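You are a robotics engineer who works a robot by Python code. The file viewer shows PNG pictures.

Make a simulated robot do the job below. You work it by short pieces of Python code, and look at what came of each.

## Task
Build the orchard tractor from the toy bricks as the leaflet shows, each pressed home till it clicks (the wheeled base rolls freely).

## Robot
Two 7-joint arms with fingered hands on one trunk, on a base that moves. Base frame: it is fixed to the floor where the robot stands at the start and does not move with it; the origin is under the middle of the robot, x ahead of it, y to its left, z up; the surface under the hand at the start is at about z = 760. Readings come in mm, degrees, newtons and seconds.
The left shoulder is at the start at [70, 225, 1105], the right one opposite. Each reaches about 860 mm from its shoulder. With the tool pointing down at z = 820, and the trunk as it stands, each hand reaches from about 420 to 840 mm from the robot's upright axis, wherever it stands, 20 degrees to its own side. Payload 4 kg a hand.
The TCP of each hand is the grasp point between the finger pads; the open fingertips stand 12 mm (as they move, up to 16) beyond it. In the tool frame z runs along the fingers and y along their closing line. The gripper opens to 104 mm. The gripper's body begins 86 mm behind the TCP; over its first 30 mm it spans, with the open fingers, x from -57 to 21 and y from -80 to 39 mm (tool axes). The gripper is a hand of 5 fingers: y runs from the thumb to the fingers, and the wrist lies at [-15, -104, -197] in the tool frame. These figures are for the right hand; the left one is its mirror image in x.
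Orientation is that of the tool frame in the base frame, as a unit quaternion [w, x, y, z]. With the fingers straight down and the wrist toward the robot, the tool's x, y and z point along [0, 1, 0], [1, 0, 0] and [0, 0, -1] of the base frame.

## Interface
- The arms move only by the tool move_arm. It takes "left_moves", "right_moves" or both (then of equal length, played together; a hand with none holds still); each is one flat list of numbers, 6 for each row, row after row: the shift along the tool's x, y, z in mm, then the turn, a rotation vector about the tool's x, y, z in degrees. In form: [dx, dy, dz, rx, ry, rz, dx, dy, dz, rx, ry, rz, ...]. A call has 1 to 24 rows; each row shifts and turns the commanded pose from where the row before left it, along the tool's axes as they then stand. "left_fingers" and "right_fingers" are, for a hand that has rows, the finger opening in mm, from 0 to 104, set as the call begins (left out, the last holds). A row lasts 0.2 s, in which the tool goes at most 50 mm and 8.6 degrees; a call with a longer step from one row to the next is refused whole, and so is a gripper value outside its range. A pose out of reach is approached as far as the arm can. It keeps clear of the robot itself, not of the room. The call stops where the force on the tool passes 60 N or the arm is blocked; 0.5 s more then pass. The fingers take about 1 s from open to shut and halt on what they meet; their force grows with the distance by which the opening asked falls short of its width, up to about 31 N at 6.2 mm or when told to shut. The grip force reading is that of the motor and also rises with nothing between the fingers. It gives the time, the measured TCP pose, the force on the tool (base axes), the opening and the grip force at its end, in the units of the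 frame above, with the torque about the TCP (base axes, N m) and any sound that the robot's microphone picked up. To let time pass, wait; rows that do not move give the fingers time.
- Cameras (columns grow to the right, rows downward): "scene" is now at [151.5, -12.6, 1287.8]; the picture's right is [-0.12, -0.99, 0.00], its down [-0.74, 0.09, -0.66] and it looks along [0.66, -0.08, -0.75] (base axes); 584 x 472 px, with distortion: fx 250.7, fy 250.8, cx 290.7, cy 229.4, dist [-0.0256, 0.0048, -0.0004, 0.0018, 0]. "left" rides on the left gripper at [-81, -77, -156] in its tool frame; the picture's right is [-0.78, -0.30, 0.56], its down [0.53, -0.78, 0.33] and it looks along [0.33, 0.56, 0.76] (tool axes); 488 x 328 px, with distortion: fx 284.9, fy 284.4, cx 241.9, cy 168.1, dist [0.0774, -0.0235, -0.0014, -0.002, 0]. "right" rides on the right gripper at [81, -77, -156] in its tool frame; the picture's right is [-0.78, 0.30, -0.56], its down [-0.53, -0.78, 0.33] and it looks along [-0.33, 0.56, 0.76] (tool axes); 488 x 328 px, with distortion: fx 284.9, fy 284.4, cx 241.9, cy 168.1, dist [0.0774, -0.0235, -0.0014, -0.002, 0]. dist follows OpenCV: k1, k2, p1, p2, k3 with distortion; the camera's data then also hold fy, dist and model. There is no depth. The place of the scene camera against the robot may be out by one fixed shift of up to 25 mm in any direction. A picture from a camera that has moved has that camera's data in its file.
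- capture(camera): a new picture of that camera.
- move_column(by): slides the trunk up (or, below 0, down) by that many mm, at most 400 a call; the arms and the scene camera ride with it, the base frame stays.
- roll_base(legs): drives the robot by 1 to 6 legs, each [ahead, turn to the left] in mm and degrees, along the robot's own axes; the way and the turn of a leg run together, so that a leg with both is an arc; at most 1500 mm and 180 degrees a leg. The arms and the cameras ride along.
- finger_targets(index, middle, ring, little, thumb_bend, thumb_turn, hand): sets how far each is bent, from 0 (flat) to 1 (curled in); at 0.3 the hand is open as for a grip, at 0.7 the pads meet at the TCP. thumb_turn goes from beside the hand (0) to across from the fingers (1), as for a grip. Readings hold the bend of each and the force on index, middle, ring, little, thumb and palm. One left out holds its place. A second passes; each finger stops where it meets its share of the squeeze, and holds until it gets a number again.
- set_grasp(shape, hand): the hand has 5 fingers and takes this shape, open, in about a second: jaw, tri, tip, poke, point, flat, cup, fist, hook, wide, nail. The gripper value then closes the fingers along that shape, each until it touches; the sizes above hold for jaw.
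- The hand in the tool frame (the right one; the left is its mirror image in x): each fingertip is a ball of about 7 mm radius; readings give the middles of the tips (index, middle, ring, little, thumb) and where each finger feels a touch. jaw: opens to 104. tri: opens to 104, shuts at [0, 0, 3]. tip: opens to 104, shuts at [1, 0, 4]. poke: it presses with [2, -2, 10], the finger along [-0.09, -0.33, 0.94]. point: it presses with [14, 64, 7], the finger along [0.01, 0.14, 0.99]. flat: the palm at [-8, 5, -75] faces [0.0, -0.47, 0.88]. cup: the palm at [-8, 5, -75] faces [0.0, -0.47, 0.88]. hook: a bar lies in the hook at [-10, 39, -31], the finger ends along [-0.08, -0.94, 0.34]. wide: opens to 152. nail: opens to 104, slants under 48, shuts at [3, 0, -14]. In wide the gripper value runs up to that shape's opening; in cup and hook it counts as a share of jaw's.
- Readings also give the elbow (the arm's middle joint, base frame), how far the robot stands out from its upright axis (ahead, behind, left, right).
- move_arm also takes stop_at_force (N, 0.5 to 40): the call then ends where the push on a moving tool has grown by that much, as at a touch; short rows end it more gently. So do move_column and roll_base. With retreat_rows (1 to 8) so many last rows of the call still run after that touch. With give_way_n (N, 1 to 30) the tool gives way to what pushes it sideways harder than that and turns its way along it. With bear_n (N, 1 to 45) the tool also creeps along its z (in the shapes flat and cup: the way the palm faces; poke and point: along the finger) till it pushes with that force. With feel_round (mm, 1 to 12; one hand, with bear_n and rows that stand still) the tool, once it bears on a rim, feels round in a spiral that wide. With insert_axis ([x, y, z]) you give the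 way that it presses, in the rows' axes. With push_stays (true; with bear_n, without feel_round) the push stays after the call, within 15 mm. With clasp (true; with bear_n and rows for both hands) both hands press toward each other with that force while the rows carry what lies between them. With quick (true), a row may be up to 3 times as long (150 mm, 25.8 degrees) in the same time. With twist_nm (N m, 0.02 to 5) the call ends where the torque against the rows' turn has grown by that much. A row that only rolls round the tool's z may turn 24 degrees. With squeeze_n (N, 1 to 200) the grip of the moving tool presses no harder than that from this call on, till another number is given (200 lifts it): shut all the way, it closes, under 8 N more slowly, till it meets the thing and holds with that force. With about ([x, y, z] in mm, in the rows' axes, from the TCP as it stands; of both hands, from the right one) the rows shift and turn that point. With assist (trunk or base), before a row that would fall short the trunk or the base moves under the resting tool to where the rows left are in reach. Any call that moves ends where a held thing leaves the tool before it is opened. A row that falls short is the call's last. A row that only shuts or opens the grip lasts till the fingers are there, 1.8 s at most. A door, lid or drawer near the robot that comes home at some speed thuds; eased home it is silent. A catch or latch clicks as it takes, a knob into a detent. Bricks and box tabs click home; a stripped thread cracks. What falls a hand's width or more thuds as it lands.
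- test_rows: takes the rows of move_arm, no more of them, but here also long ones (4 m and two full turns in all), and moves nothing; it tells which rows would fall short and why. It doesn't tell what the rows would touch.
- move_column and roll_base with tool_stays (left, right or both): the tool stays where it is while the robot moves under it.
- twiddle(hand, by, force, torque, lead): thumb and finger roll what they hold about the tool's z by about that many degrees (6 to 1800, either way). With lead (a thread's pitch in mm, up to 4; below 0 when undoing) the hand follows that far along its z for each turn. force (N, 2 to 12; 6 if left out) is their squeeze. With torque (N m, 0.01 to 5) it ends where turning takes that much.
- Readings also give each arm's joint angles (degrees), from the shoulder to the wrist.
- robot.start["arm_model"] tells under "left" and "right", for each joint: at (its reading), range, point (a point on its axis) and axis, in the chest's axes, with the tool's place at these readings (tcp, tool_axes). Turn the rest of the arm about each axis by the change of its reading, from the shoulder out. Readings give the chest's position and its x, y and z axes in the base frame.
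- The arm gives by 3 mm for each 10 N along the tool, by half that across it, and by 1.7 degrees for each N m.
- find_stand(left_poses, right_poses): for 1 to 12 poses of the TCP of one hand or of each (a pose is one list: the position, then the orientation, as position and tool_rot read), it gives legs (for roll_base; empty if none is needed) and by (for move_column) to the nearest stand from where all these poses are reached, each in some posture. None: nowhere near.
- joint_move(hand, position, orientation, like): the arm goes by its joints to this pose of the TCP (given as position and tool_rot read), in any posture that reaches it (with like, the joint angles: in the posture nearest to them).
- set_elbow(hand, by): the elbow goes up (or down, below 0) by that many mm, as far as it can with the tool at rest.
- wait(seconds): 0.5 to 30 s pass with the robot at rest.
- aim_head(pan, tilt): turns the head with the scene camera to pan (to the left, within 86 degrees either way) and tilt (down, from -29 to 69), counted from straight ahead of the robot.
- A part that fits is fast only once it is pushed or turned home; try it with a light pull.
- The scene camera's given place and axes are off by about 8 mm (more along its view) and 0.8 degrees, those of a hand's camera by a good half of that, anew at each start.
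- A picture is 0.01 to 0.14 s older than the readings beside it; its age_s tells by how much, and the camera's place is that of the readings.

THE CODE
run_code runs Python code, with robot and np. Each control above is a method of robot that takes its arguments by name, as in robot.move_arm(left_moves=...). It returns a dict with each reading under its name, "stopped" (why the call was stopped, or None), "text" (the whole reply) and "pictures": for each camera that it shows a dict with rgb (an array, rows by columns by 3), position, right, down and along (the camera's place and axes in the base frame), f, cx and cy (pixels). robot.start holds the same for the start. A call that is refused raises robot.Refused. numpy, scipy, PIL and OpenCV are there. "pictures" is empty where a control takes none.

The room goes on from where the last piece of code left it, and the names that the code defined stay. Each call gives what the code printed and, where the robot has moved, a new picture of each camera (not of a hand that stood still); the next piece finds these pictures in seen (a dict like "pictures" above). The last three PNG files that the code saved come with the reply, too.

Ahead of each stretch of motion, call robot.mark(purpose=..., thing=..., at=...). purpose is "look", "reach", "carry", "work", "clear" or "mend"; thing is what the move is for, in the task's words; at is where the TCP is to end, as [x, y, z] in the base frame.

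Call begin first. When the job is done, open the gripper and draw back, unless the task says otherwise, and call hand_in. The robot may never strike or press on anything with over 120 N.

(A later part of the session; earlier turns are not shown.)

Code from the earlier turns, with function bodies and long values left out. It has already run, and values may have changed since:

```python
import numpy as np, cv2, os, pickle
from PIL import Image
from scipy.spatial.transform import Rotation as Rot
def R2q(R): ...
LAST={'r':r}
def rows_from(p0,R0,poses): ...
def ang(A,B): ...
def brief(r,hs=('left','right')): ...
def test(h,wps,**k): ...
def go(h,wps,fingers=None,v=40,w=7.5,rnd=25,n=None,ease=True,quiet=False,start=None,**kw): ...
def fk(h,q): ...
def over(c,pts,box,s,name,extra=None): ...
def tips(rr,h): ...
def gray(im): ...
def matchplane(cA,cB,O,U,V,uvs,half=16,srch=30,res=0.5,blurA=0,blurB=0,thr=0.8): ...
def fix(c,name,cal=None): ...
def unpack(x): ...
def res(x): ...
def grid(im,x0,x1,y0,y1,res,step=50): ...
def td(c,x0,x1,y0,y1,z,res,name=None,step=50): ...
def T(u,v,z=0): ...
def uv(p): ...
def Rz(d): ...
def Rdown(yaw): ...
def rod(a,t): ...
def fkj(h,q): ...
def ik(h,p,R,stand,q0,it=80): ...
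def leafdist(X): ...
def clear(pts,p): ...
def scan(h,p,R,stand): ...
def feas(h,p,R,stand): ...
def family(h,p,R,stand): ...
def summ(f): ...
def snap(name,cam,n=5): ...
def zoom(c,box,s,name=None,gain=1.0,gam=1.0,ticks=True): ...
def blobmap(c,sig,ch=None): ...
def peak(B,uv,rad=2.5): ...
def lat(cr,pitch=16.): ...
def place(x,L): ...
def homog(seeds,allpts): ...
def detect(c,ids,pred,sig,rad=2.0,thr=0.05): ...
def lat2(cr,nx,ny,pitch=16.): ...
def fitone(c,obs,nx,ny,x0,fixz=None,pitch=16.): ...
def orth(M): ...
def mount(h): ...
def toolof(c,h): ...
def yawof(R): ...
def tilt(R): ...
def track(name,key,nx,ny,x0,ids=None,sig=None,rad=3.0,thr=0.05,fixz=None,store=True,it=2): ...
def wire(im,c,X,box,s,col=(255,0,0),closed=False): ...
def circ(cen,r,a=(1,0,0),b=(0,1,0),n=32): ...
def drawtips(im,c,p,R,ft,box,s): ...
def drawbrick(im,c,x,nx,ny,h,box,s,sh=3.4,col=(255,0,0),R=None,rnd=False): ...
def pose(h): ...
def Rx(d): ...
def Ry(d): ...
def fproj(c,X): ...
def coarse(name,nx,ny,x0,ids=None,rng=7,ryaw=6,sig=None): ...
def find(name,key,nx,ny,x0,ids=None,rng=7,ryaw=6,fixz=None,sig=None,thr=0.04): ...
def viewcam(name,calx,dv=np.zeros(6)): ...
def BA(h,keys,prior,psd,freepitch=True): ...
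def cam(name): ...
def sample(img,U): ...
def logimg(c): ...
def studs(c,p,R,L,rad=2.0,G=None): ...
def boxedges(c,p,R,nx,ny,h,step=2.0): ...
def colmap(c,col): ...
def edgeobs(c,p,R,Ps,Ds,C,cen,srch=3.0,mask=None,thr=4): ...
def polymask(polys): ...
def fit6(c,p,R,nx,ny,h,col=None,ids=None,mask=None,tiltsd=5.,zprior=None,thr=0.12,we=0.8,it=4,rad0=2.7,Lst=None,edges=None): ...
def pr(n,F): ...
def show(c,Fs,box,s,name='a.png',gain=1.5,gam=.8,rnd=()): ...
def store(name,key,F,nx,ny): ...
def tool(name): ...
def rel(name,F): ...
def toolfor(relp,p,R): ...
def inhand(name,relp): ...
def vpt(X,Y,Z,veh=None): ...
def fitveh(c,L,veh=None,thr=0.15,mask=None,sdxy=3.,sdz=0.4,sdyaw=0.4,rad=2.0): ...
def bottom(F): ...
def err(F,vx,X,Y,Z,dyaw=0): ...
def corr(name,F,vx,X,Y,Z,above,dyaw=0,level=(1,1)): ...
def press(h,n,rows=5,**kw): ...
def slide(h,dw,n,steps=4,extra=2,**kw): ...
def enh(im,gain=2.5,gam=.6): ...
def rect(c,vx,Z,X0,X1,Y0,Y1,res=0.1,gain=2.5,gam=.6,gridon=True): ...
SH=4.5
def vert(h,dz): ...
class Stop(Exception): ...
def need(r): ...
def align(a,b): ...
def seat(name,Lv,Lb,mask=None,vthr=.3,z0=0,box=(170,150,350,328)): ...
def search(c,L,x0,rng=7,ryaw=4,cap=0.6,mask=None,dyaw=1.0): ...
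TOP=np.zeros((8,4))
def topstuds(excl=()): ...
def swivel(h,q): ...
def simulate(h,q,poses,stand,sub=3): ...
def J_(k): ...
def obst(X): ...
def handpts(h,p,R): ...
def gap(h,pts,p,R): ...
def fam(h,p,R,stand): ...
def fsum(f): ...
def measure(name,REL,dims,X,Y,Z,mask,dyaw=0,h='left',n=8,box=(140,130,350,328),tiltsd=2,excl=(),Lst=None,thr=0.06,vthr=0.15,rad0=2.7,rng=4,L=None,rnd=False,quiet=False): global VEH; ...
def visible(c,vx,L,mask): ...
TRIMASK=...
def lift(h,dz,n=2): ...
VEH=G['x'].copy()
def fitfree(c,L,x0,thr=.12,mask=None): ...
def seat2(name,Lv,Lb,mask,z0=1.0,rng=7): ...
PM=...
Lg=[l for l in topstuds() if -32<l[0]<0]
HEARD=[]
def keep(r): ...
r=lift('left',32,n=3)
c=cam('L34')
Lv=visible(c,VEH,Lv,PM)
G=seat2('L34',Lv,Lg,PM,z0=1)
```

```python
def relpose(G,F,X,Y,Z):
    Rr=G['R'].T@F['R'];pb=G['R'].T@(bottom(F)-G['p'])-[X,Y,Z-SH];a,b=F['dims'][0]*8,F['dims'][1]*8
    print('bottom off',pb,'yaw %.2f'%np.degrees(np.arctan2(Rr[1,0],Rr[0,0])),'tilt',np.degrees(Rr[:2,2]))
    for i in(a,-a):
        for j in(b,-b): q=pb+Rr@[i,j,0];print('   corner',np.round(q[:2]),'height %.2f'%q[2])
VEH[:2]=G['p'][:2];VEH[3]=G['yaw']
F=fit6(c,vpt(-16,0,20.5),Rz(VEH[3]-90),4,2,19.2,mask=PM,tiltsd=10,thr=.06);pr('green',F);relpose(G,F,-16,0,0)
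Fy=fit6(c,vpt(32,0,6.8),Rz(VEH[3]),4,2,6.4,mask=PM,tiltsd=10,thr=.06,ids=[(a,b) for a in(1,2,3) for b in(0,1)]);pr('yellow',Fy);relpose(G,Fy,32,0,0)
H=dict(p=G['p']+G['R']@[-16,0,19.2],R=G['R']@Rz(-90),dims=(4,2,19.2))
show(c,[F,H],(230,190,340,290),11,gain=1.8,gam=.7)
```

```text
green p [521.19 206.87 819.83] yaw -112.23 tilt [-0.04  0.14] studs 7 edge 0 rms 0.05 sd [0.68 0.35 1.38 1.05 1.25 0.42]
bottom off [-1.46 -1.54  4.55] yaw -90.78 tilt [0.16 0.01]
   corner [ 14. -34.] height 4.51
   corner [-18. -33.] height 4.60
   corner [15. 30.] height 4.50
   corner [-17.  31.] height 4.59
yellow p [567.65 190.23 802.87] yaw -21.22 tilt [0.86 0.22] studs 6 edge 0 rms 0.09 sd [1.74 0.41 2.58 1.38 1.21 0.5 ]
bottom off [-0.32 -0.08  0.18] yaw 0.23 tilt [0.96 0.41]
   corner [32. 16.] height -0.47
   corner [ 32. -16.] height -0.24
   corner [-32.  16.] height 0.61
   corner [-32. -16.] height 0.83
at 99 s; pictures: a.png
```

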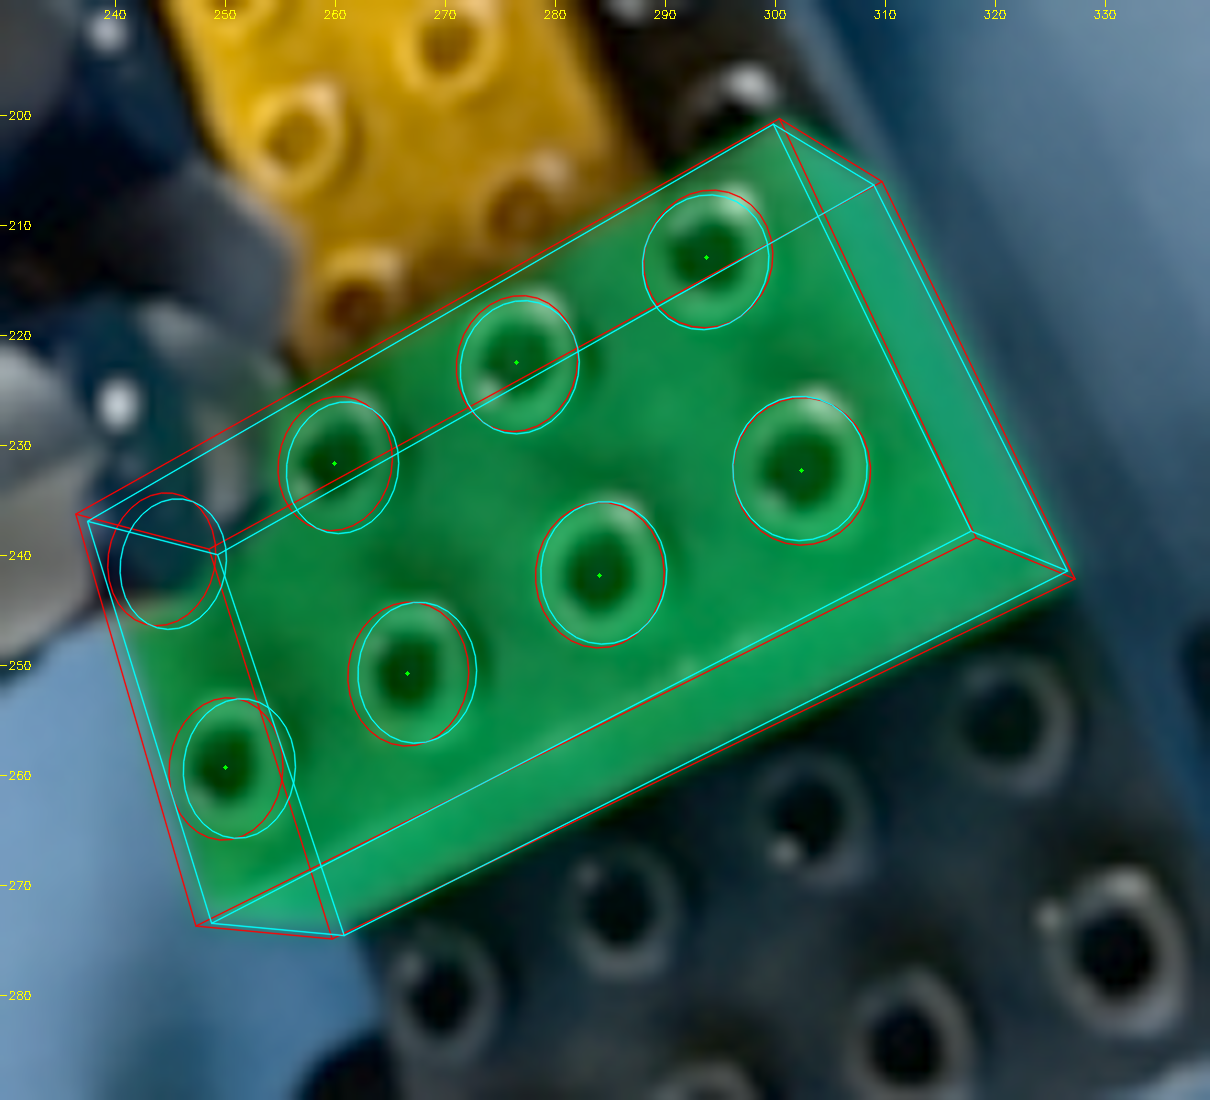

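```python
robot.mark(purpose="mend",thing="green 2x4 brick (step 3)",at=[522,207,818])
pb=G['p']+G['R']@[-17.4,-1.5,0];Rg=Rdown(VEH[3]-0.6)@Rx(-3)
pg=np.array([pb[0],pb[1],795.6+4.5+19.2-2.3])
r=need(go('left',[(pg+[0,0,22],Rg)],fingers=44,n=4,ease=False,quiet=True))
r=need(go('left',[(pg,Rg)],start=(pg+[0,0,22],Rg),v=10))
r=keep(robot.move_arm(left_moves=[0]*6*4,left_fingers=0,squeeze_n=25));brief(r,('left',));print(r['left_fingertips'],r.get('left_touch'))
def hullmask(c,F,m=2):
    a,b=F['dims'][0]*8+m,F['dims'][1]*8+m
    return polymask([cv2.convexHull(fproj(c,F['p']+np.array([(i,j,k) for i in(a,-a) for j in(b,-b) for k in(0,-SH-F['dims'][2])])@F['R'].T).astype(np.float32)).reshape(-1,2)])
def vehfit(c,mask,rng=5,excl=(),thr=.12):
    L=visible(c,VEH,topstuds(excl),mask);x,sc=search(c,L,VEH,rng=rng,ryaw=2,mask=mask)
    G=fit6(c,x[:3],Rz(x[3]),8,4,9.6,Lst=L,thr=thr,mask=mask,tiltsd=0.4,rad0=2.0);G['x']=np.r_[G['p'],G['yaw']];G['L']=L;return G
def relerr(G,F,X,Y,Z,dyaw):
    Rr=G['R'].T@F['R'];return G['R'].T@(bottom(F)-G['p'])-[X,Y,Z-SH],(np.degrees(np.arctan2(Rr[1,0],Rr[0,0]))-dyaw+180)%360-180,np.degrees(Rr[:2,2])
def look(name,REL,dims,X,Y,Z,mask,dyaw=0,h='left',n=8,box=(140,130,350,328),tiltsd=1.0,excl=(),Lst=None,thr=0.06,rng=5,rnd=False,hts=(4.5,),take=True,rad0=2.7):
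    global VEH
    if take:snap(name,h,n=n)
    c=cam(name);pi,Ri=inhand(name,REL)
    F=fit6(c,pi,Ri,*dims,mask=mask,tiltsd=tiltsd,Lst=Lst,thr=thr,rad0=rad0,zprior=(pi[2],6))
    m2=hullmask(c,F);G=vehfit(c,lambda Q:mask(Q)|m2(Q),rng,excl);pr('veh',G)
    e=relerr(G,F,X,Y,Z,dyaw);print('FREE',e[0],'yaw %.2f'%e[1],'tilt',e[2],'n',F['ns'],'rms %.2f'%F['rs'],'sdz %.1f'%F['sd'][2],'| by hand pose height %.1f'%relerr(G,dict(F,p=pi,R=Ri),X,Y,Z,dyaw)[0][2])
    Fs={}
    for ht in hts:
        q=G['p']+G['R']@[X,Y,Z+dims[2]+ht]
        Fh=fit6(c,F['p'],G['R']@Rz(dyaw+e[1]),*dims,mask=mask,tiltsd=0.5,Lst=Lst,thr=thr,rad0=2.0,zprior=(q[2],0.05),it=2);Fs[ht]=Fh
        eh=relerr(G,Fh,X,Y,Z,dyaw);print('  if at %.1f:'%ht,eh[0],'yaw %.2f'%eh[1],'tilt',eh[2],'rms %.2f'%Fh['rs'])
    im=show(c,[F],box,5,None,gain=2.,gam=.6,rnd=(0,) if rnd else ())
    for l in G['L']:wire(im,c,G['p']+circ(l,4.8)@G['R'].T,box,5,(0,255,255))
    for u in G['Us']:cv2.circle(im,tuple(np.round((u-box[:2]+.5)*5).astype(int).tolist()),2,(0,255,0),-1)
    Image.fromarray(im).save('a.png');VEH=np.r_[G['p'][:2],VEH[2],G['yaw']];return F,G,Fs
TOP[2:4,:]=0
snap('L35','left');REL=rel('L35',dict(p=np.r_[pb[:2],819.5],R=Rz(VEH[3]-90.6)))
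F,G,Fs=look('L35',REL,(4,2,19.2),-16,0,0,TRIMASK,dyaw=-90,take=False)
```

```text
t 101.1 stopped: None | base [-1.2, -1.4, 0.0] chest z 1203.7
  left [520.9, 208.9, 816.1] [0.021, 0.83, 0.557, 0.013] F [0.0, -0.2, 0.3] T [0.0, 0.03, -0.02] gap 43.0 grip 0.1 ff [0.0, 0.0, 0.0, 0.0, 0.0, 0.1] J [15.5, 38.2, -26.4, 108.9, 34.5, -63.7, 11.5]
  >> left joints allow a turn about the tool's z of: [190.0, -110.0]
t 103.1 stopped: None | base [-1.2, -1.4, 0.0] chest z 1203.7
  left [521.0, 208.7, 816.3] [0.021, 0.83, 0.557, 0.013] F [0.1, -0.2, -0.5] T [-0.01, 0.02, 0.02] gap 23.7 grip 24.8 ff [12.4, 11.8, 0.1, 0.0, 24.1, 0.0] J [15.5, 38.2, -26.4, 108.9, 34.5, -63.7, 11.5]
  >> left joints allow a turn about the tool's z of: [190.0, -110.0]
[[-8.6, 20.0, 4.8], [7.6, 20.1, 3.9], [25.4, -7.2, -63.4], [36.2, -7.1, -68.3], [-0.1, -20.3, 3.0]] [[-9.4, 14.5, 4.1], [8.5, 15.8, 2.8], None, None, [-0.4, -16.4, 2.9]]
veh p [537.17 202.7  796.6 ] yaw -21.35 tilt [-0.1  -0.16] studs 8 edge 0 rms 0.13 sd [0.23 0.12 0.38 0.3  0.29 0.13]
FREE [-1.78 -1.09  3.94] yaw -3.18 tilt [ 0.06 -0.05] n 6 rms 0.12 sdz 0.9 | by hand pose height 3.7
  if at 4.5: [-2.11 -1.4   4.5 ] yaw -3.25 tilt [0.07 0.05] rms 0.13
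at 103 s; pictures: scene, left, a.png
```

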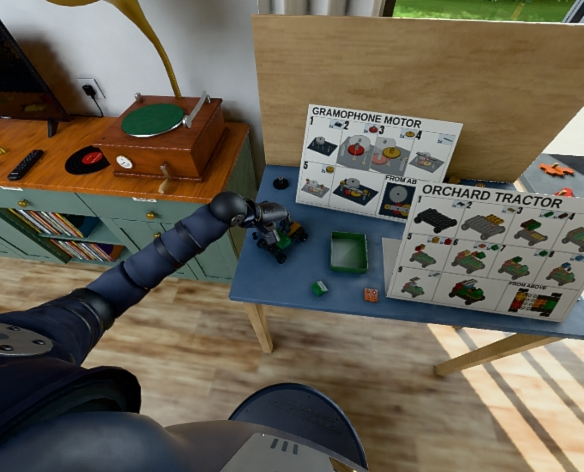

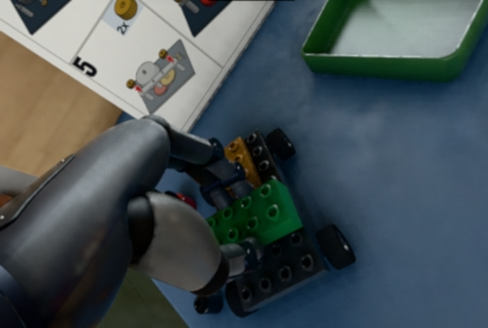

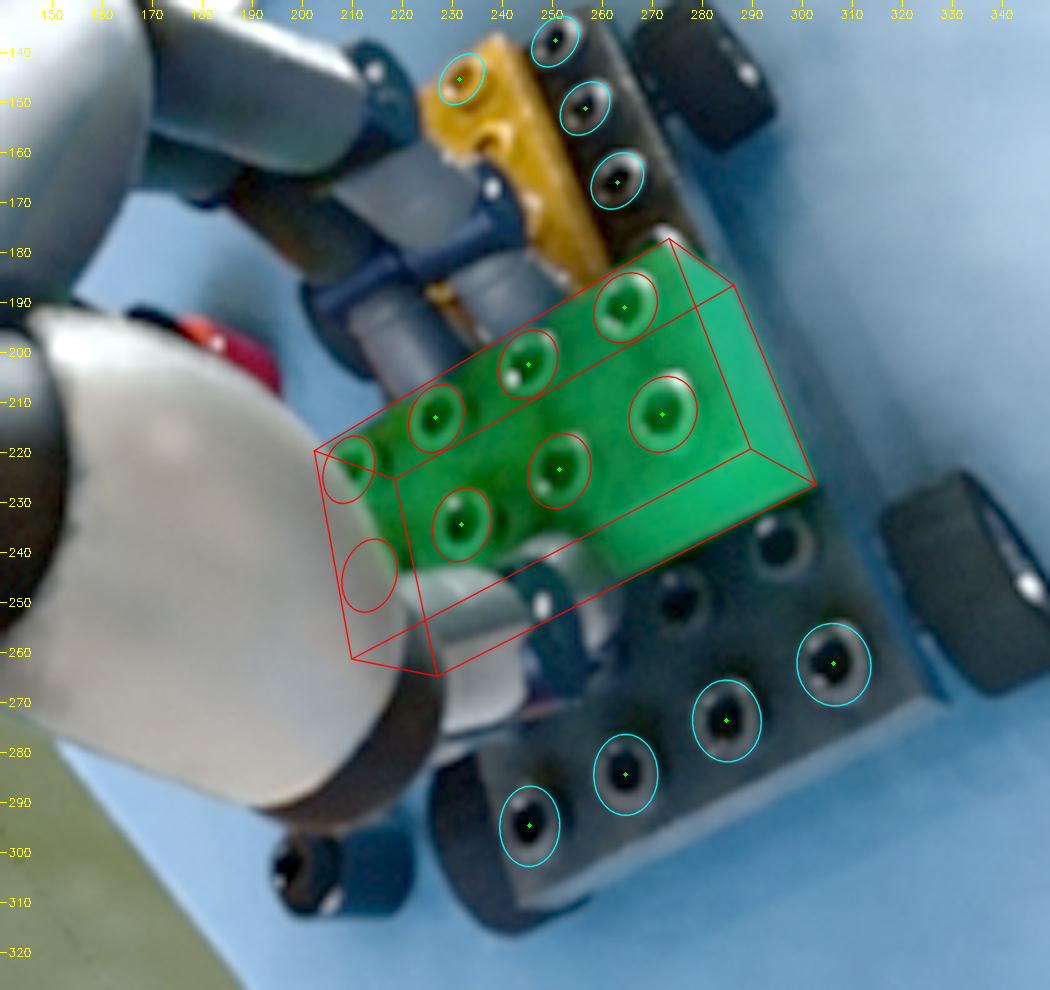

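```python
def corr2(name,G,F,X,Y,Z,above,dyaw=0,level=(0,0),gain=1.0):
    d,dy,tl=relerr(G,F,X,Y,Z,dyaw);Rv=Rz(G['yaw']);p,R=tool(name);b=bottom(F)
    dR=Rz(-dy)@Rv@Rot.from_rotvec(np.radians([tl[1]*level[1],-tl[0]*level[0],0])).as_matrix()@Rv.T
    b2=b-Rv@((d-[0,0,above])*[gain,gain,1]); return (p,R),(b2+dR@(p-b),dR@R)
REL=rel('L35',Fs[4.5])
s0,s1=corr2('L35',G,Fs[4.5],-16.1,0,0,5.8,dyaw=-90)
mid=(s0[0]+[0,0,2.5],s0[1]);top=(s1[0]+[0,0,1.2],s1[1])
r=need(keep(robot.move_arm(left_moves=rows_from(*s0,[mid,top,s1]))));brief(r,('left',))
F,G,Fs=look('L36',REL,(4,2,19.2),-16,0,0,TRIMASK,dyaw=-90,hts=(4.5,6))
```

```text
t 104.2 stopped: None | base [-1.2, -1.4, 0.0] chest z 1203.7
  left [524.0, 210.3, 817.8] [0.02, 0.815, 0.579, 0.014] F [0.0, 0.6, 0.6] T [-0.04, -0.04, 0.0] gap 23.5 grip 25.3 ff [12.4, 11.9, 0.1, 0.1, 24.3, 0.0] J [15.3, 37.0, -26.0, 109.5, 31.2, -65.3, 15.1]
  >> left joints allow a turn about the tool's z of: [200.0, -110.0]
veh p [537.03 203.09 796.15] yaw -21.52 tilt [-0.15 -0.01] studs 11 edge 0 rms 0.20 sd [0.23 0.12 0.37 0.28 0.33 0.15]
FREE [ 0.79 -0.41  6.03] yaw 0.43 tilt [ 0.52 -0.35] n 6 rms 0.13 sdz 1.0 | by hand pose height 6.7
  if at 4.5: [1.83 0.41 4.5 ] yaw 0.47 tilt [ 0.07 -0.45] rms 0.18
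  if at 6.0: [ 0.95 -0.49  6.  ] yaw 0.33 tilt [ 0.16 -0.14] rms 0.14
at 104 s; pictures: scene, left, a.png
```

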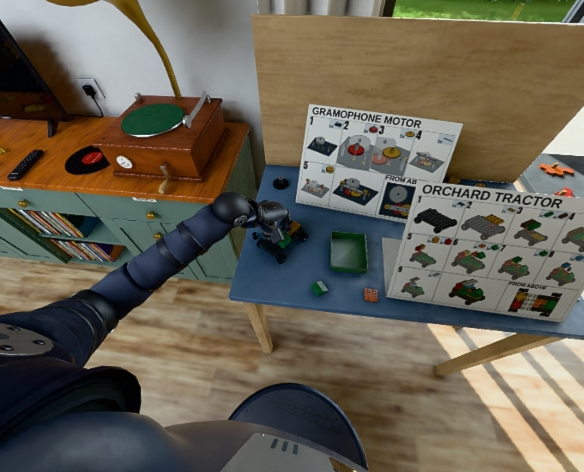

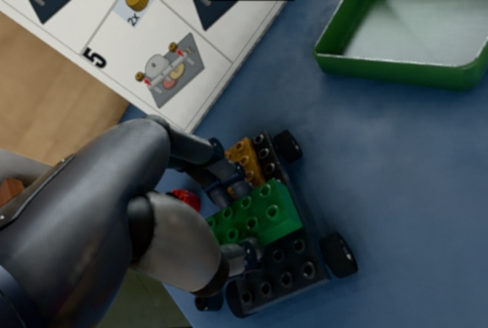

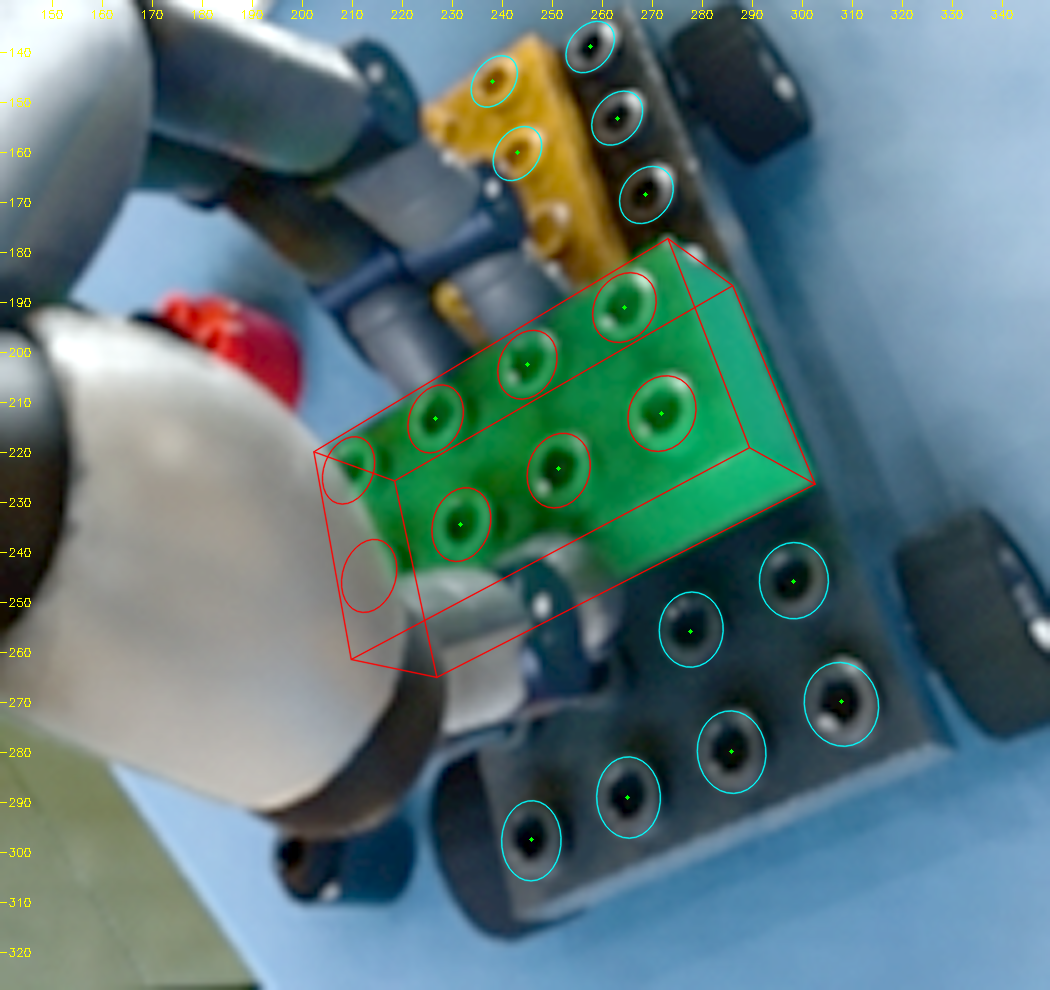

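```python
def held(name,REL,dims):
    p,R=inhand(name,REL);return dict(p=p,R=R,dims=dims)
Fh=held('L36',REL,(4,2,19.2));print(relerr(G,Fh,-16,0,0,-90))
s0,s1=corr2('L36',G,Fh,-16.15,0,0,4.6,dyaw=-90)
robot.mark(purpose="work",thing="green 2x4 brick (step 3)",at=[float(k) for k in s1[0]-[0,0,4.5]])
r=need(keep(robot.move_arm(left_moves=rows_from(*s0,[(np.r_[s1[0][:2],s0[0][2]],s1[1]),s1]))))
r=press('left',4,rows=3)
F,G,Fs=look('L37',REL,(4,2,19.2),-16,0,0,TRIMASK,dyaw=-90,hts=(4.5,));print(relerr(G,held('L37',REL,(4,2,19.2)),-16,0,0,-90))
```

```text
(array([ 0.44, -0.95,  6.74]), np.float64(0.13689346457903184), array([ 0.27, -0.19]))
t 105.9 stopped: None | base [-1.2, -1.4, 0.0] chest z 1203.5
  left [524.1, 209.7, 816.9] [0.021, 0.815, 0.579, 0.015] F [-0.7, -0.5, 4.0] T [-0.08, -0.05, -0.05] gap 23.4 grip 25.1 ff [12.5, 11.6, 0.2, 0.0, 24.0, 0.0] J [15.3, 37.1, -26.0, 109.3, 31.4, -64.9, 14.8]
  >> left joints allow a turn about the tool's z of: [200.0, -110.0]
[[-8.9, 18.5, 4.0], [8.0, 20.0, 2.9], [25.0, -4.1, -65.6], [37.0, -6.6, -70.4], [-1.2, -21.4, 1.9]] [[-8.9, 15.3, 3.8], [7.5, 16.5, 3.1], None, None, [-0.6, -16.4, 2.4]]
veh p [536.91 202.61 795.3 ] yaw -21.56 tilt [-0.11 -0.05] studs 11 edge 0 rms 0.15 sd [0.21 0.11 0.33 0.28 0.28 0.12]
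FREE [ 0.19 -0.69  6.37] yaw 1.12 tilt [-0.26 -0.16] n 6 rms 0.11 sdz 0.9 | by hand pose height 6.0
  if at 4.5: [1.22 0.38 4.5 ] yaw 1.21 tilt [-0.25 -0.44] rms 0.20
(array([ 0.42, -0.21,  5.99]), np.float64(0.15049884058299767), array([-0.02, -0.15]))
at 106 s; pictures: scene, a.png
```

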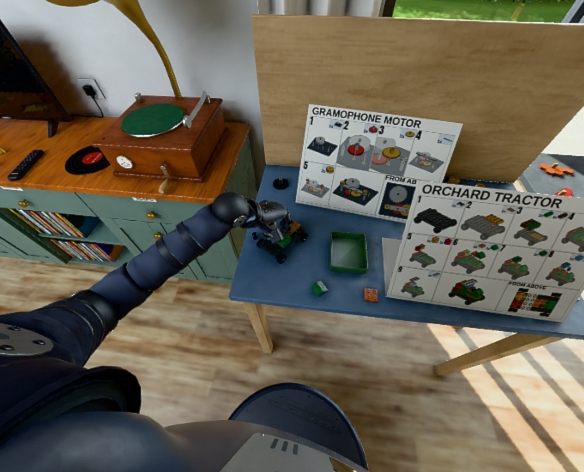

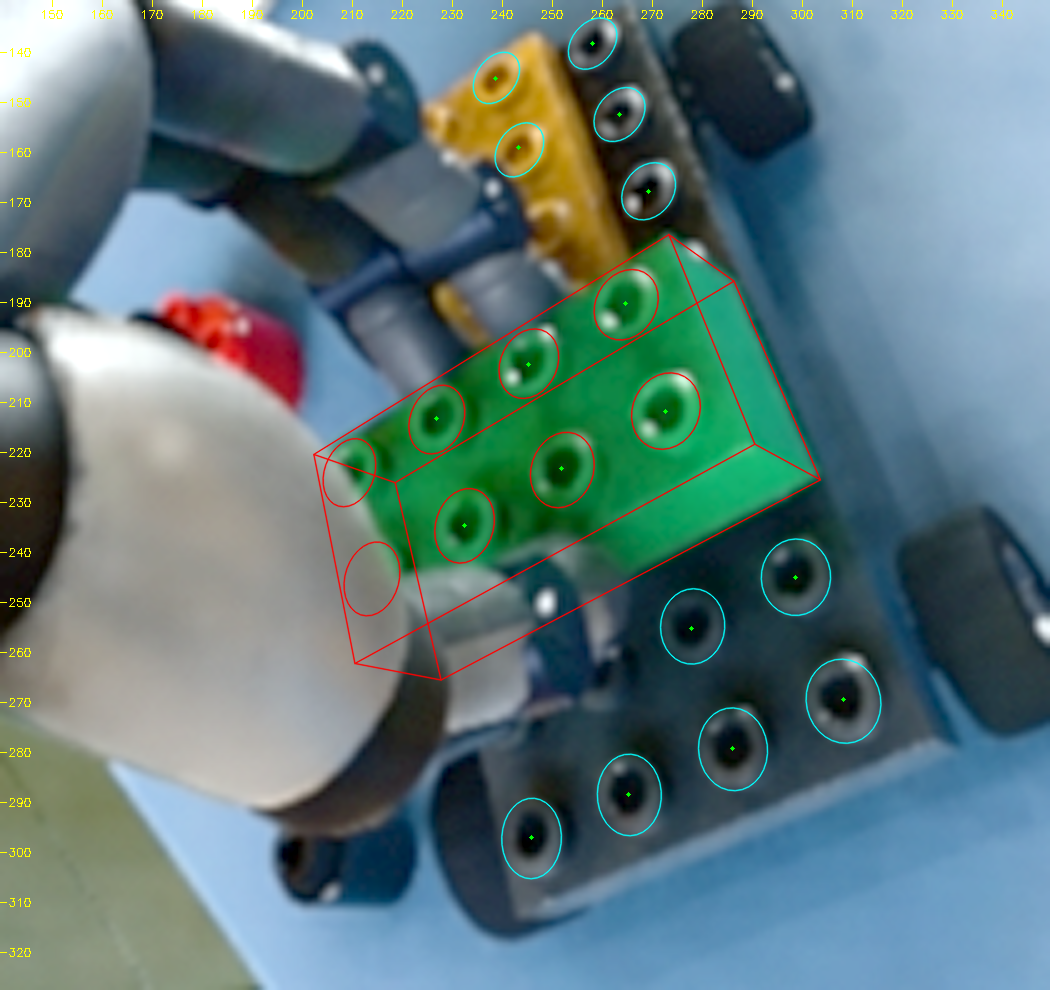

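```python
def nudge(h,dv,dyaw=0,up=5.,down=None,bear=4,about=None):
    """lift, shift by dv (vehicle axes), come down again and bear lightly"""
    p,R=pose(h);d=Rz(VEH[3])@np.array([dv[0],dv[1],0]);R2=Rz(dyaw)@R;down=up if down is None else down
    if about is not None: d=d+(Rz(dyaw)-np.eye(3))@(p-about)
    ps=[(p+[0,0,up*.7],R),(p+d+[0,0,up],R2),(p+d+[0,0,up-down*.6],R2),(p+d+[0,0,up-down],R2)]
    r=need(keep(robot.move_arm(**{h+'_moves':rows_from(p,R,ps)})))
    return need(press(h,bear,rows=3)) if bear else r
r=nudge('left',(-0.8,0.6),-0.5,up=4.5,down=5.5)
F,G,Fs=look('L38',REL,(4,2,19.2),-16,0,0,TRIMASK,dyaw=-90,hts=(4.5,2.5));print(relerr(G,held('L38',REL,(4,2,19.2)),-16,0,0,-90))
```

```text
t 107.9 stopped: None | base [-1.2, -1.4, 0.0] chest z 1203.9
  left [522.1, 211.0, 815.5] [0.021, 0.818, 0.575, 0.016] F [-0.5, 0.7, 4.2] T [-0.02, 0.03, -0.02] gap 23.4 grip 25.0 ff [12.5, 11.6, 0.0, 0.0, 24.1, 0.0] J [15.0, 37.4, -26.0, 109.1, 31.8, -64.2, 14.2]
  >> left joints allow a turn about the tool's z of: [190.0, -110.0]
[[-8.9, 18.5, 4.0], [8.0, 20.0, 2.9], [25.0, -4.1, -65.6], [37.0, -6.6, -70.4], [-1.2, -21.4, 1.9]] [[-9.2, 14.5, 3.9], [8.1, 16.2, 2.9], None, None, [-1.7, -16.9, 3.4]]
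veh p [536.12 203.29 796.94] yaw -21.36 tilt [ 0.1  -0.06] studs 11 edge 0 rms 0.17 sd [0.21 0.11 0.33 0.28 0.28 0.12]
FREE [-0.3   0.26  3.48] yaw 0.34 tilt [-0.08 -0.57] n 6 rms 0.13 sdz 0.9 | by hand pose height 3.6
  if at 4.5: [-0.94 -0.5   4.5 ] yaw 0.13 tilt [ 0.04 -0.05] rms 0.16
  if at 2.5: [0.21 0.7  2.5 ] yaw 0.34 tilt [-0.03 -0.46] rms 0.16
(array([-0.31,  0.31,  3.56]), np.float64(-0.6135791735978842), array([-0.25, -0.28]))
at 108 s; pictures: scene, a.png
```

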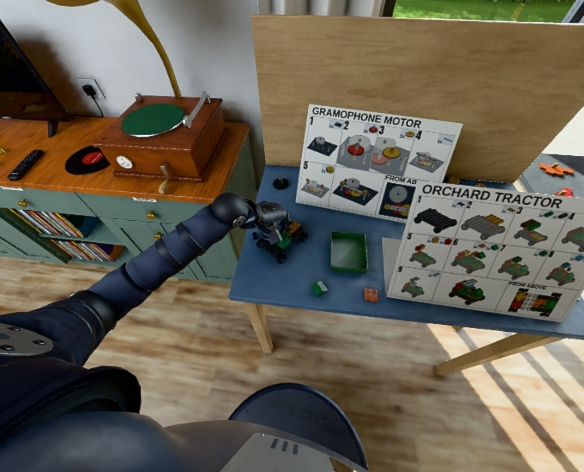

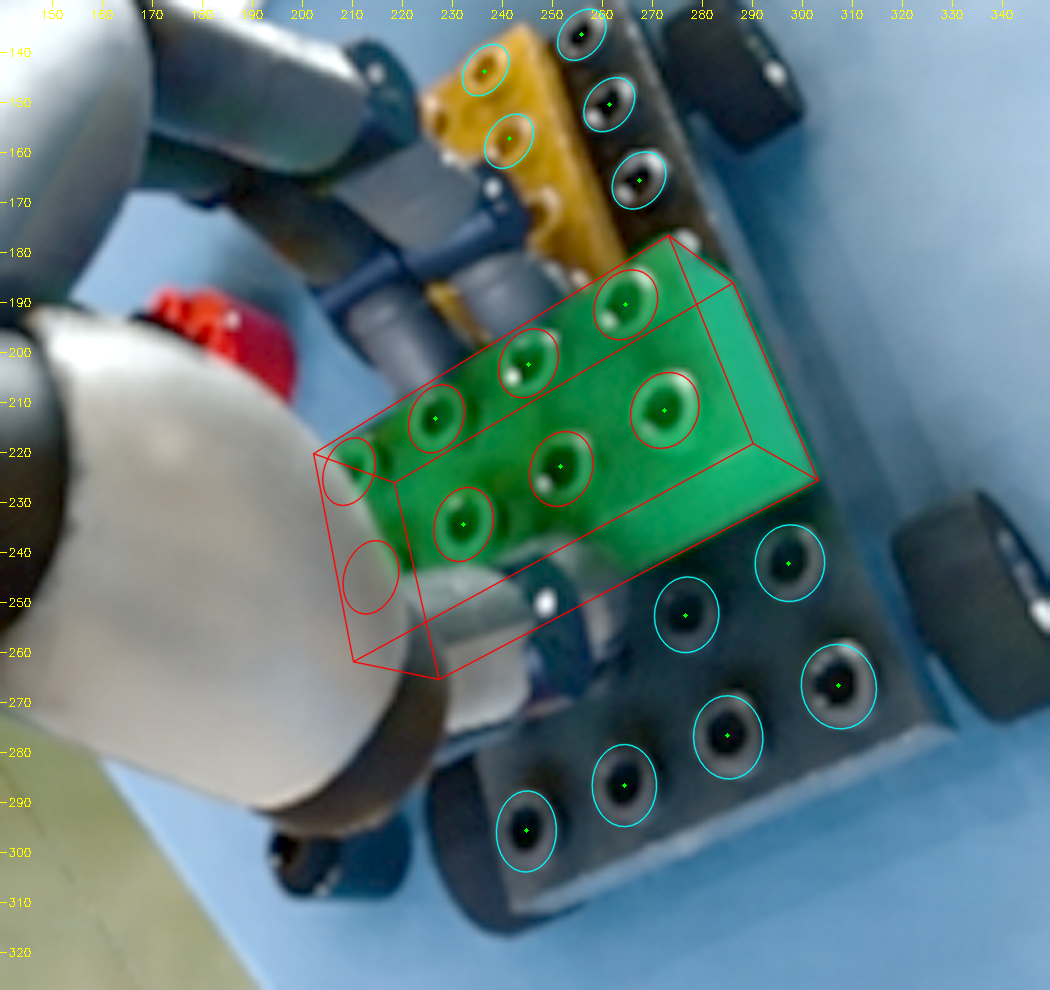

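```python
REL=rel('L38',F)
r=press('left',26,rows=5)
F,G,Fs=look('L39',REL,(4,2,19.2),-16,0,0,TRIMASK,dyaw=-90,hts=(4.5,2.5,0))
```

```text
t 109.3 stopped: None | base [-1.2, -1.4, 0.0] chest z 1203.4
  left [526.4, 209.7, 812.2] [0.031, 0.816, 0.577, 0.023] F [0.1, 0.4, 25.7] T [-0.09, -0.03, 0.02] gap 24.2 grip 24.4 ff [18.3, 13.6, 0.1, 0.1, 27.7, 0.0] J [14.6, 37.0, -26.0, 108.2, 31.1, -62.3, 14.0]
  >> left joints allow a turn about the tool's z of: [190.0, -110.0]
[[-8.9, 18.5, 4.0], [8.0, 20.0, 2.9], [25.0, -4.1, -65.6], [37.0, -6.6, -70.4], [0.1, -20.8, 3.0]] [[-10.4, 17.7, 6.4], [7.9, 15.7, 3.4], None, None, [-0.5, -16.4, 3.0]]
veh p [539.31 202.09 795.8 ] yaw -21.20 tilt [ 0.   -0.01] studs 9 edge 0 rms 0.20 sd [0.23 0.13 0.36 0.27 0.28 0.14]
FREE [0.5  0.67 1.78] yaw -0.03 tilt [-1.3  -0.37] n 6 rms 0.22 sdz 1.1 | by hand pose height 1.1
  if at 4.5: [-1.64 -1.09  4.49] yaw -0.37 tilt [-0.12  0.39] rms 0.33
  if at 2.5: [-0.39  0.09  2.5 ] yaw -0.02 tilt [-0.24 -0.  ] rms 0.23
  if at 0.0: [1.23 1.65 0.01] yaw 0.11 tilt [-0.57 -0.55] rms 0.28
at 109 s; pictures: scene, a.png
```

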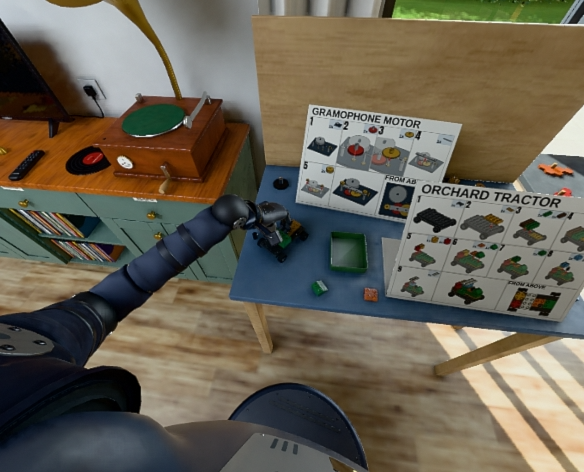

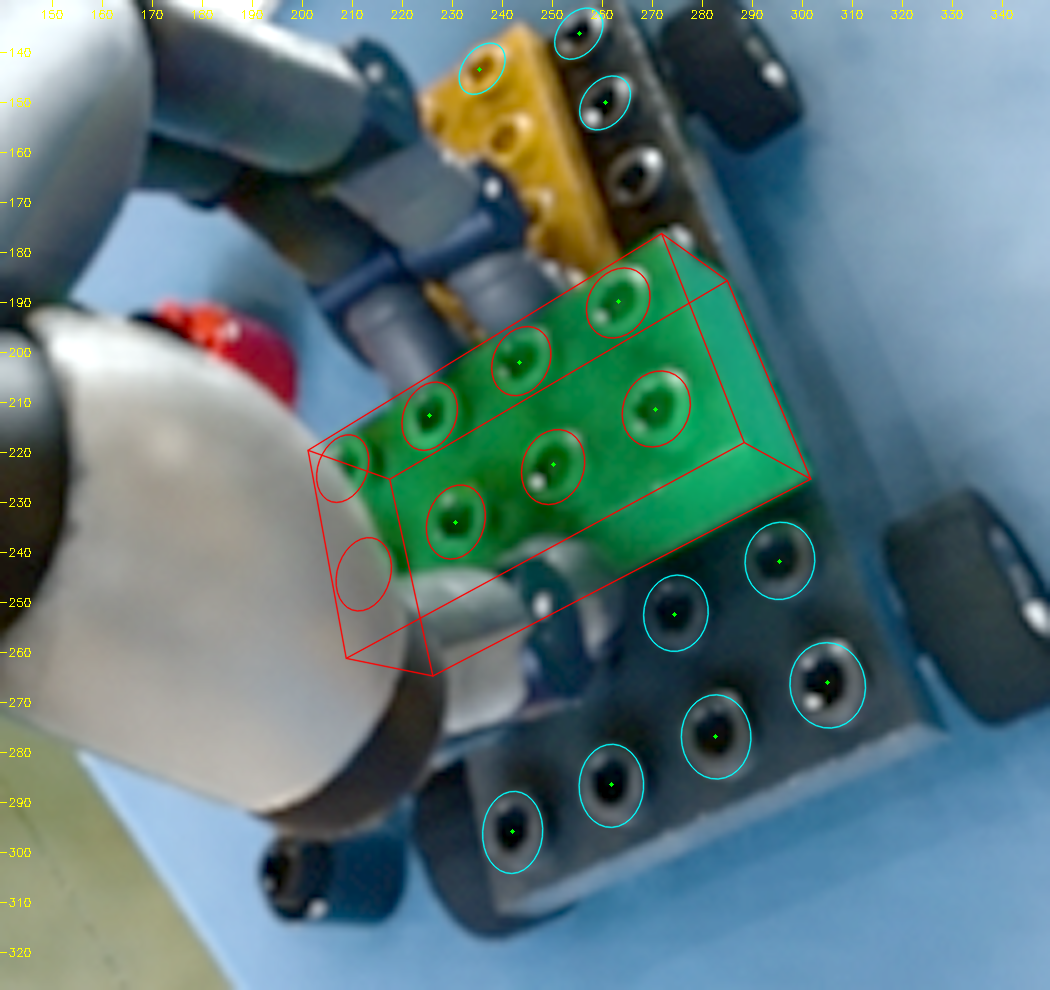

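```python
def release(h,opening,up=1.5):
    need(press(h,1,rows=4))
    r=keep(robot.move_arm(**{h+'_moves':vert(h,up/3)*3,h+'_fingers':opening}));brief(r,(h,));return r
r=release('left',42)
snap('L40','left');c=cam('L40');TOP[2:4,:]=19.2
G=vehfit(c,TRIMASK,excl=[(a,b) for a in(2,3) for b in range(4)]);pr('veh',G);VEH=np.r_[G['p'][:2],VEH[2],G['yaw']]
F=fit6(c,vpt(-16,0,21.5),Rz(VEH[3]-90),4,2,19.2,mask=TRIMASK,tiltsd=10,thr=.06);pr('green',F);relpose(G,F,-16,0,0)
```

```text
t 110.3 stopped: None | base [-1.2, -1.4, 0.0] chest z 1204.1
  left [523.3, 210.2, 814.0] [0.022, 0.817, 0.576, 0.015] F [-0.4, -1.1, 1.4] T [-0.05, -0.08, 0.0] gap 23.6 grip 25.3 ff [12.8, 12.3, 0.0, 0.0, 25.0, 0.0] J [15.0, 37.3, -26.0, 109.0, 31.7, -64.1, 14.2]
  >> left joints allow a turn about the tool's z of: [190.0, -110.0]
[[-8.9, 18.5, 4.0], [8.0, 20.0, 2.9], [25.0, -4.1, -65.6], [37.0, -6.6, -70.4], [0.4, -21.2, 3.1]] [[-9.3, 14.5, 3.8], [8.3, 15.3, 2.8], None, None, [0.2, -16.4, 3.0]]
t 112.2 stopped: None | base [-1.2, -1.4, 0.0] chest z 1204.3
  left [522.2, 210.7, 815.7] [0.02, 0.817, 0.576, 0.015] F [1.0, 0.2, 0.6] T [0.02, -0.04, -0.02] gap 43.0 grip 0.1 ff [0.0, 0.0, 0.0, 0.0, 0.1, 0.0] J [15.0, 37.4, -26.0, 109.2, 31.9, -64.5, 14.3]
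  >> left joints allow a turn about the tool's z of: [190.0, -110.0]
veh p [538.38 202.23 796.22] yaw -21.50 tilt [-0.05 -0.14] studs 8 edge 0 rms 0.25 sd [0.43 0.13 0.68 0.4  0.35 0.17]
green p [524.08 208.81 816.49] yaw -110.96 tilt [-1.52 -0.39] studs 6 edge 0 rms 0.10 sd [0.73 0.29 0.98 0.86 1.05 0.44]
bottom off [0.81 1.25 1.07] yaw -89.46 tilt [-1.28 -0.77]
   corner [ 17. -31.] height 1.01
   corner [-15. -31.] height 0.29
   corner [16. 33.] height 1.85
   corner [-15.  33.] height 1.14
at 112 s; pictures: scene, left
```

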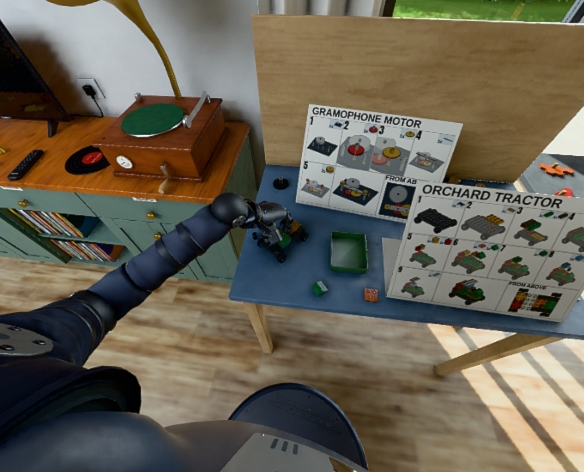

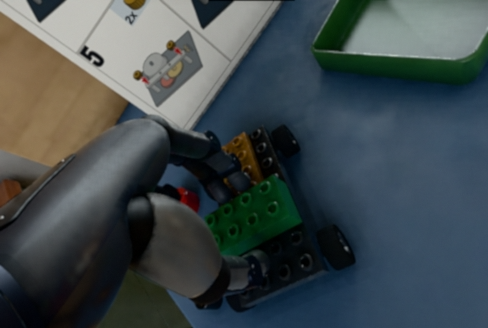

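```python
r=lift('left',19);assert r['left_position'][2]>832
Rp=Rdown(VEH[3]);pp=vpt(-16,2,21.5+13)
r=need(go('left',[(pp+[0,0,2],Rp)],fingers=0,squeeze_n=25,n=5,ease=False))
r=need(press('left',8,rows=3))
r=need(press('left',28,rows=6))
snap('L41','left');zoom(cam('L41'),(200,130,350,328),5,'a.png',gain=2,gam=.7)
```

```text
t 114.5 stopped: None | base [-1.2, -1.4, 0.0] chest z 1204.3
  left [526.1, 210.7, 834.1] [0.001, 0.828, 0.56, -0.001] F [-1.0, 0.0, -0.1] T [0.0, 0.02, 0.02] gap 8.2 grip 0.1 ff [0.1, 0.0, 0.0, 0.0, 0.0, 0.0] J [19.5, 37.7, -26.8, 108.7, 36.3, -69.8, 12.1]
  >> left joints allow a turn about the tool's z of: [190.0, -100.0]
t 115.7 stopped: None | base [-1.2, -1.4, 0.0] chest z 1204.4
  left [527.4, 211.2, 829.1] [0.003, 0.828, 0.561, 0.001] F [0.8, 1.6, 6.3] T [0.01, 0.03, -0.03] gap 0.0 grip 25.3 ff [0.0, 0.0, 0.0, 0.1, 0.0, 0.0] J [19.1, 37.5, -26.8, 108.2, 35.9, -68.6, 11.9]
  >> left joints allow a turn about the tool's z of: [190.0, -110.0]
[[-10.0, -0.1, 2.9], [9.3, 0.2, 1.7], [24.9, -7.3, -60.0], [36.2, -8.2, -66.9], [0.1, -2.3, 1.1]] None
t 117.2 stopped: None | base [-1.2, -1.4, 0.0] chest z 1203.9
  left [527.7, 206.7, 826.4] [0.013, 0.83, 0.558, 0.004] F [-1.5, -3.9, 27.8] T [-0.22, 0.02, -0.01] gap 0.0 grip 25.3 ff [0.0, 0.0, 0.1, 0.0, 0.0, 0.0] J [18.6, 37.2, -26.9, 107.5, 35.7, -66.7, 11.6]
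  >> left joints allow a turn about the tool's z of: [190.0, -110.0]
[[-6.5, 0.0, 3.0], [9.3, 0.2, 1.7], [25.3, -5.1, -65.8], [37.9, -6.8, -70.8], [0.3, -2.3, 1.1]] None
at 117 s; pictures: scene, left, a.png
```

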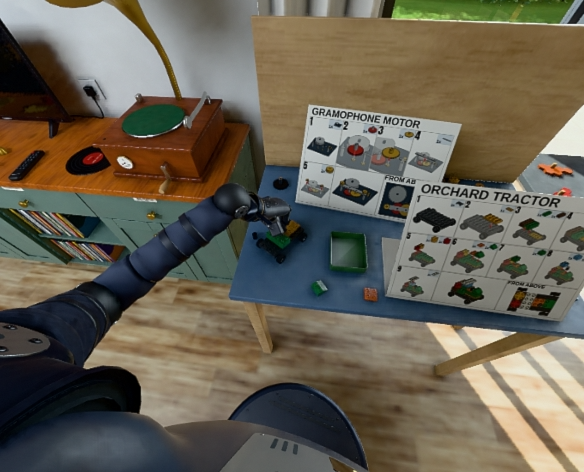

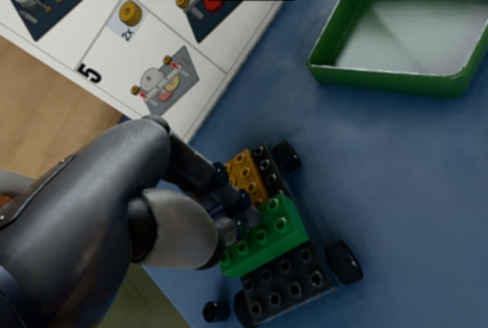

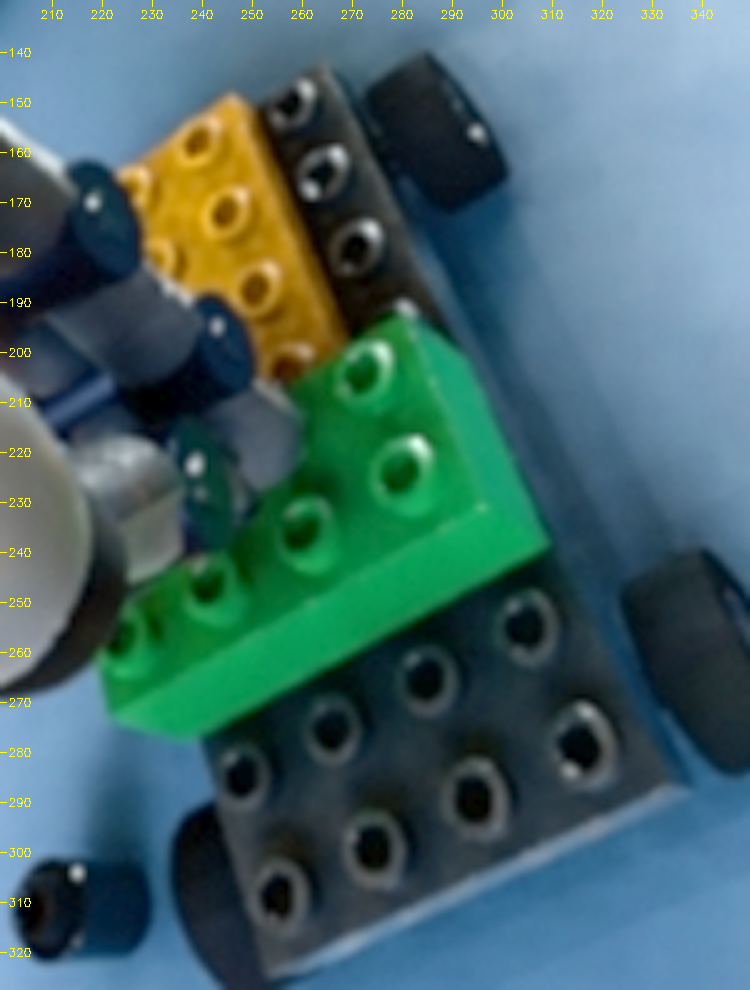

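```python
c=cam('L41');PM=polymask([[(150,100),(215,155),(232,183),(262,212),(256,228),(240,243),(222,250),(200,275),(120,270),(60,328),(0,328),(0,200)]])
G=vehfit(c,PM,excl=[(a,b) for a in(2,3) for b in range(4)],rng=7);pr('veh',G)
VEH=np.r_[G['p'][:2],VEH[2],G['yaw']]
F=fit6(c,G['p']+G['R']@[-16,0,21],Rz(VEH[3]-90),4,2,19.2,mask=PM,tiltsd=10,thr=.06);pr('green',F);relpose(G,F,-16,0,0)
G=seat2('L41',G['L'],Lg,PM,z0=2)
```

```text
veh p [535.92 204.03 796.02] yaw -21.55 tilt [ 0.01 -0.  ] studs 14 edge 0 rms 0.16 sd [0.18 0.1  0.32 0.27 0.29 0.13]
green p [523.05 209.38 816.46] yaw -111.91 tilt [ 4.62 -1.79] studs 5 edge 0 rms 0.11 sd [0.74 0.36 1.18 1.03 1.49 0.58]
bottom off [0.02 0.24 1.33] yaw -90.36 tilt [4.94 0.03]
   corner [ 16. -32.] height -0.02
   corner [-16. -32.] height 2.74
   corner [16. 32.] height -0.09
   corner [-16.  32.] height 2.67
veh p [535.91 204.03 796.03] yaw -21.55 tilt [ 0.01 -0.  ] studs 14 edge 0 rms 0.16 sd [0.22 0.12 0.37 0.37 0.44 0.15]
  stud [-24.  -24.   19.2] above home 4.95 side miss 1.14 0.5
  stud [-24.   -8.   19.2] above home 4.36 side miss 1.15 0.51
  stud [-24.    8.   19.2] above home 4.01 side miss 1.37 0.51
  stud [-24.   24.   19.2] above home 3.94 side miss 1.80 0.36
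  stud [ -8.  -24.   19.2] above home 3.19 side miss 0.87 0.37
at 117 s; pictures: none, as the robot has not moved
```

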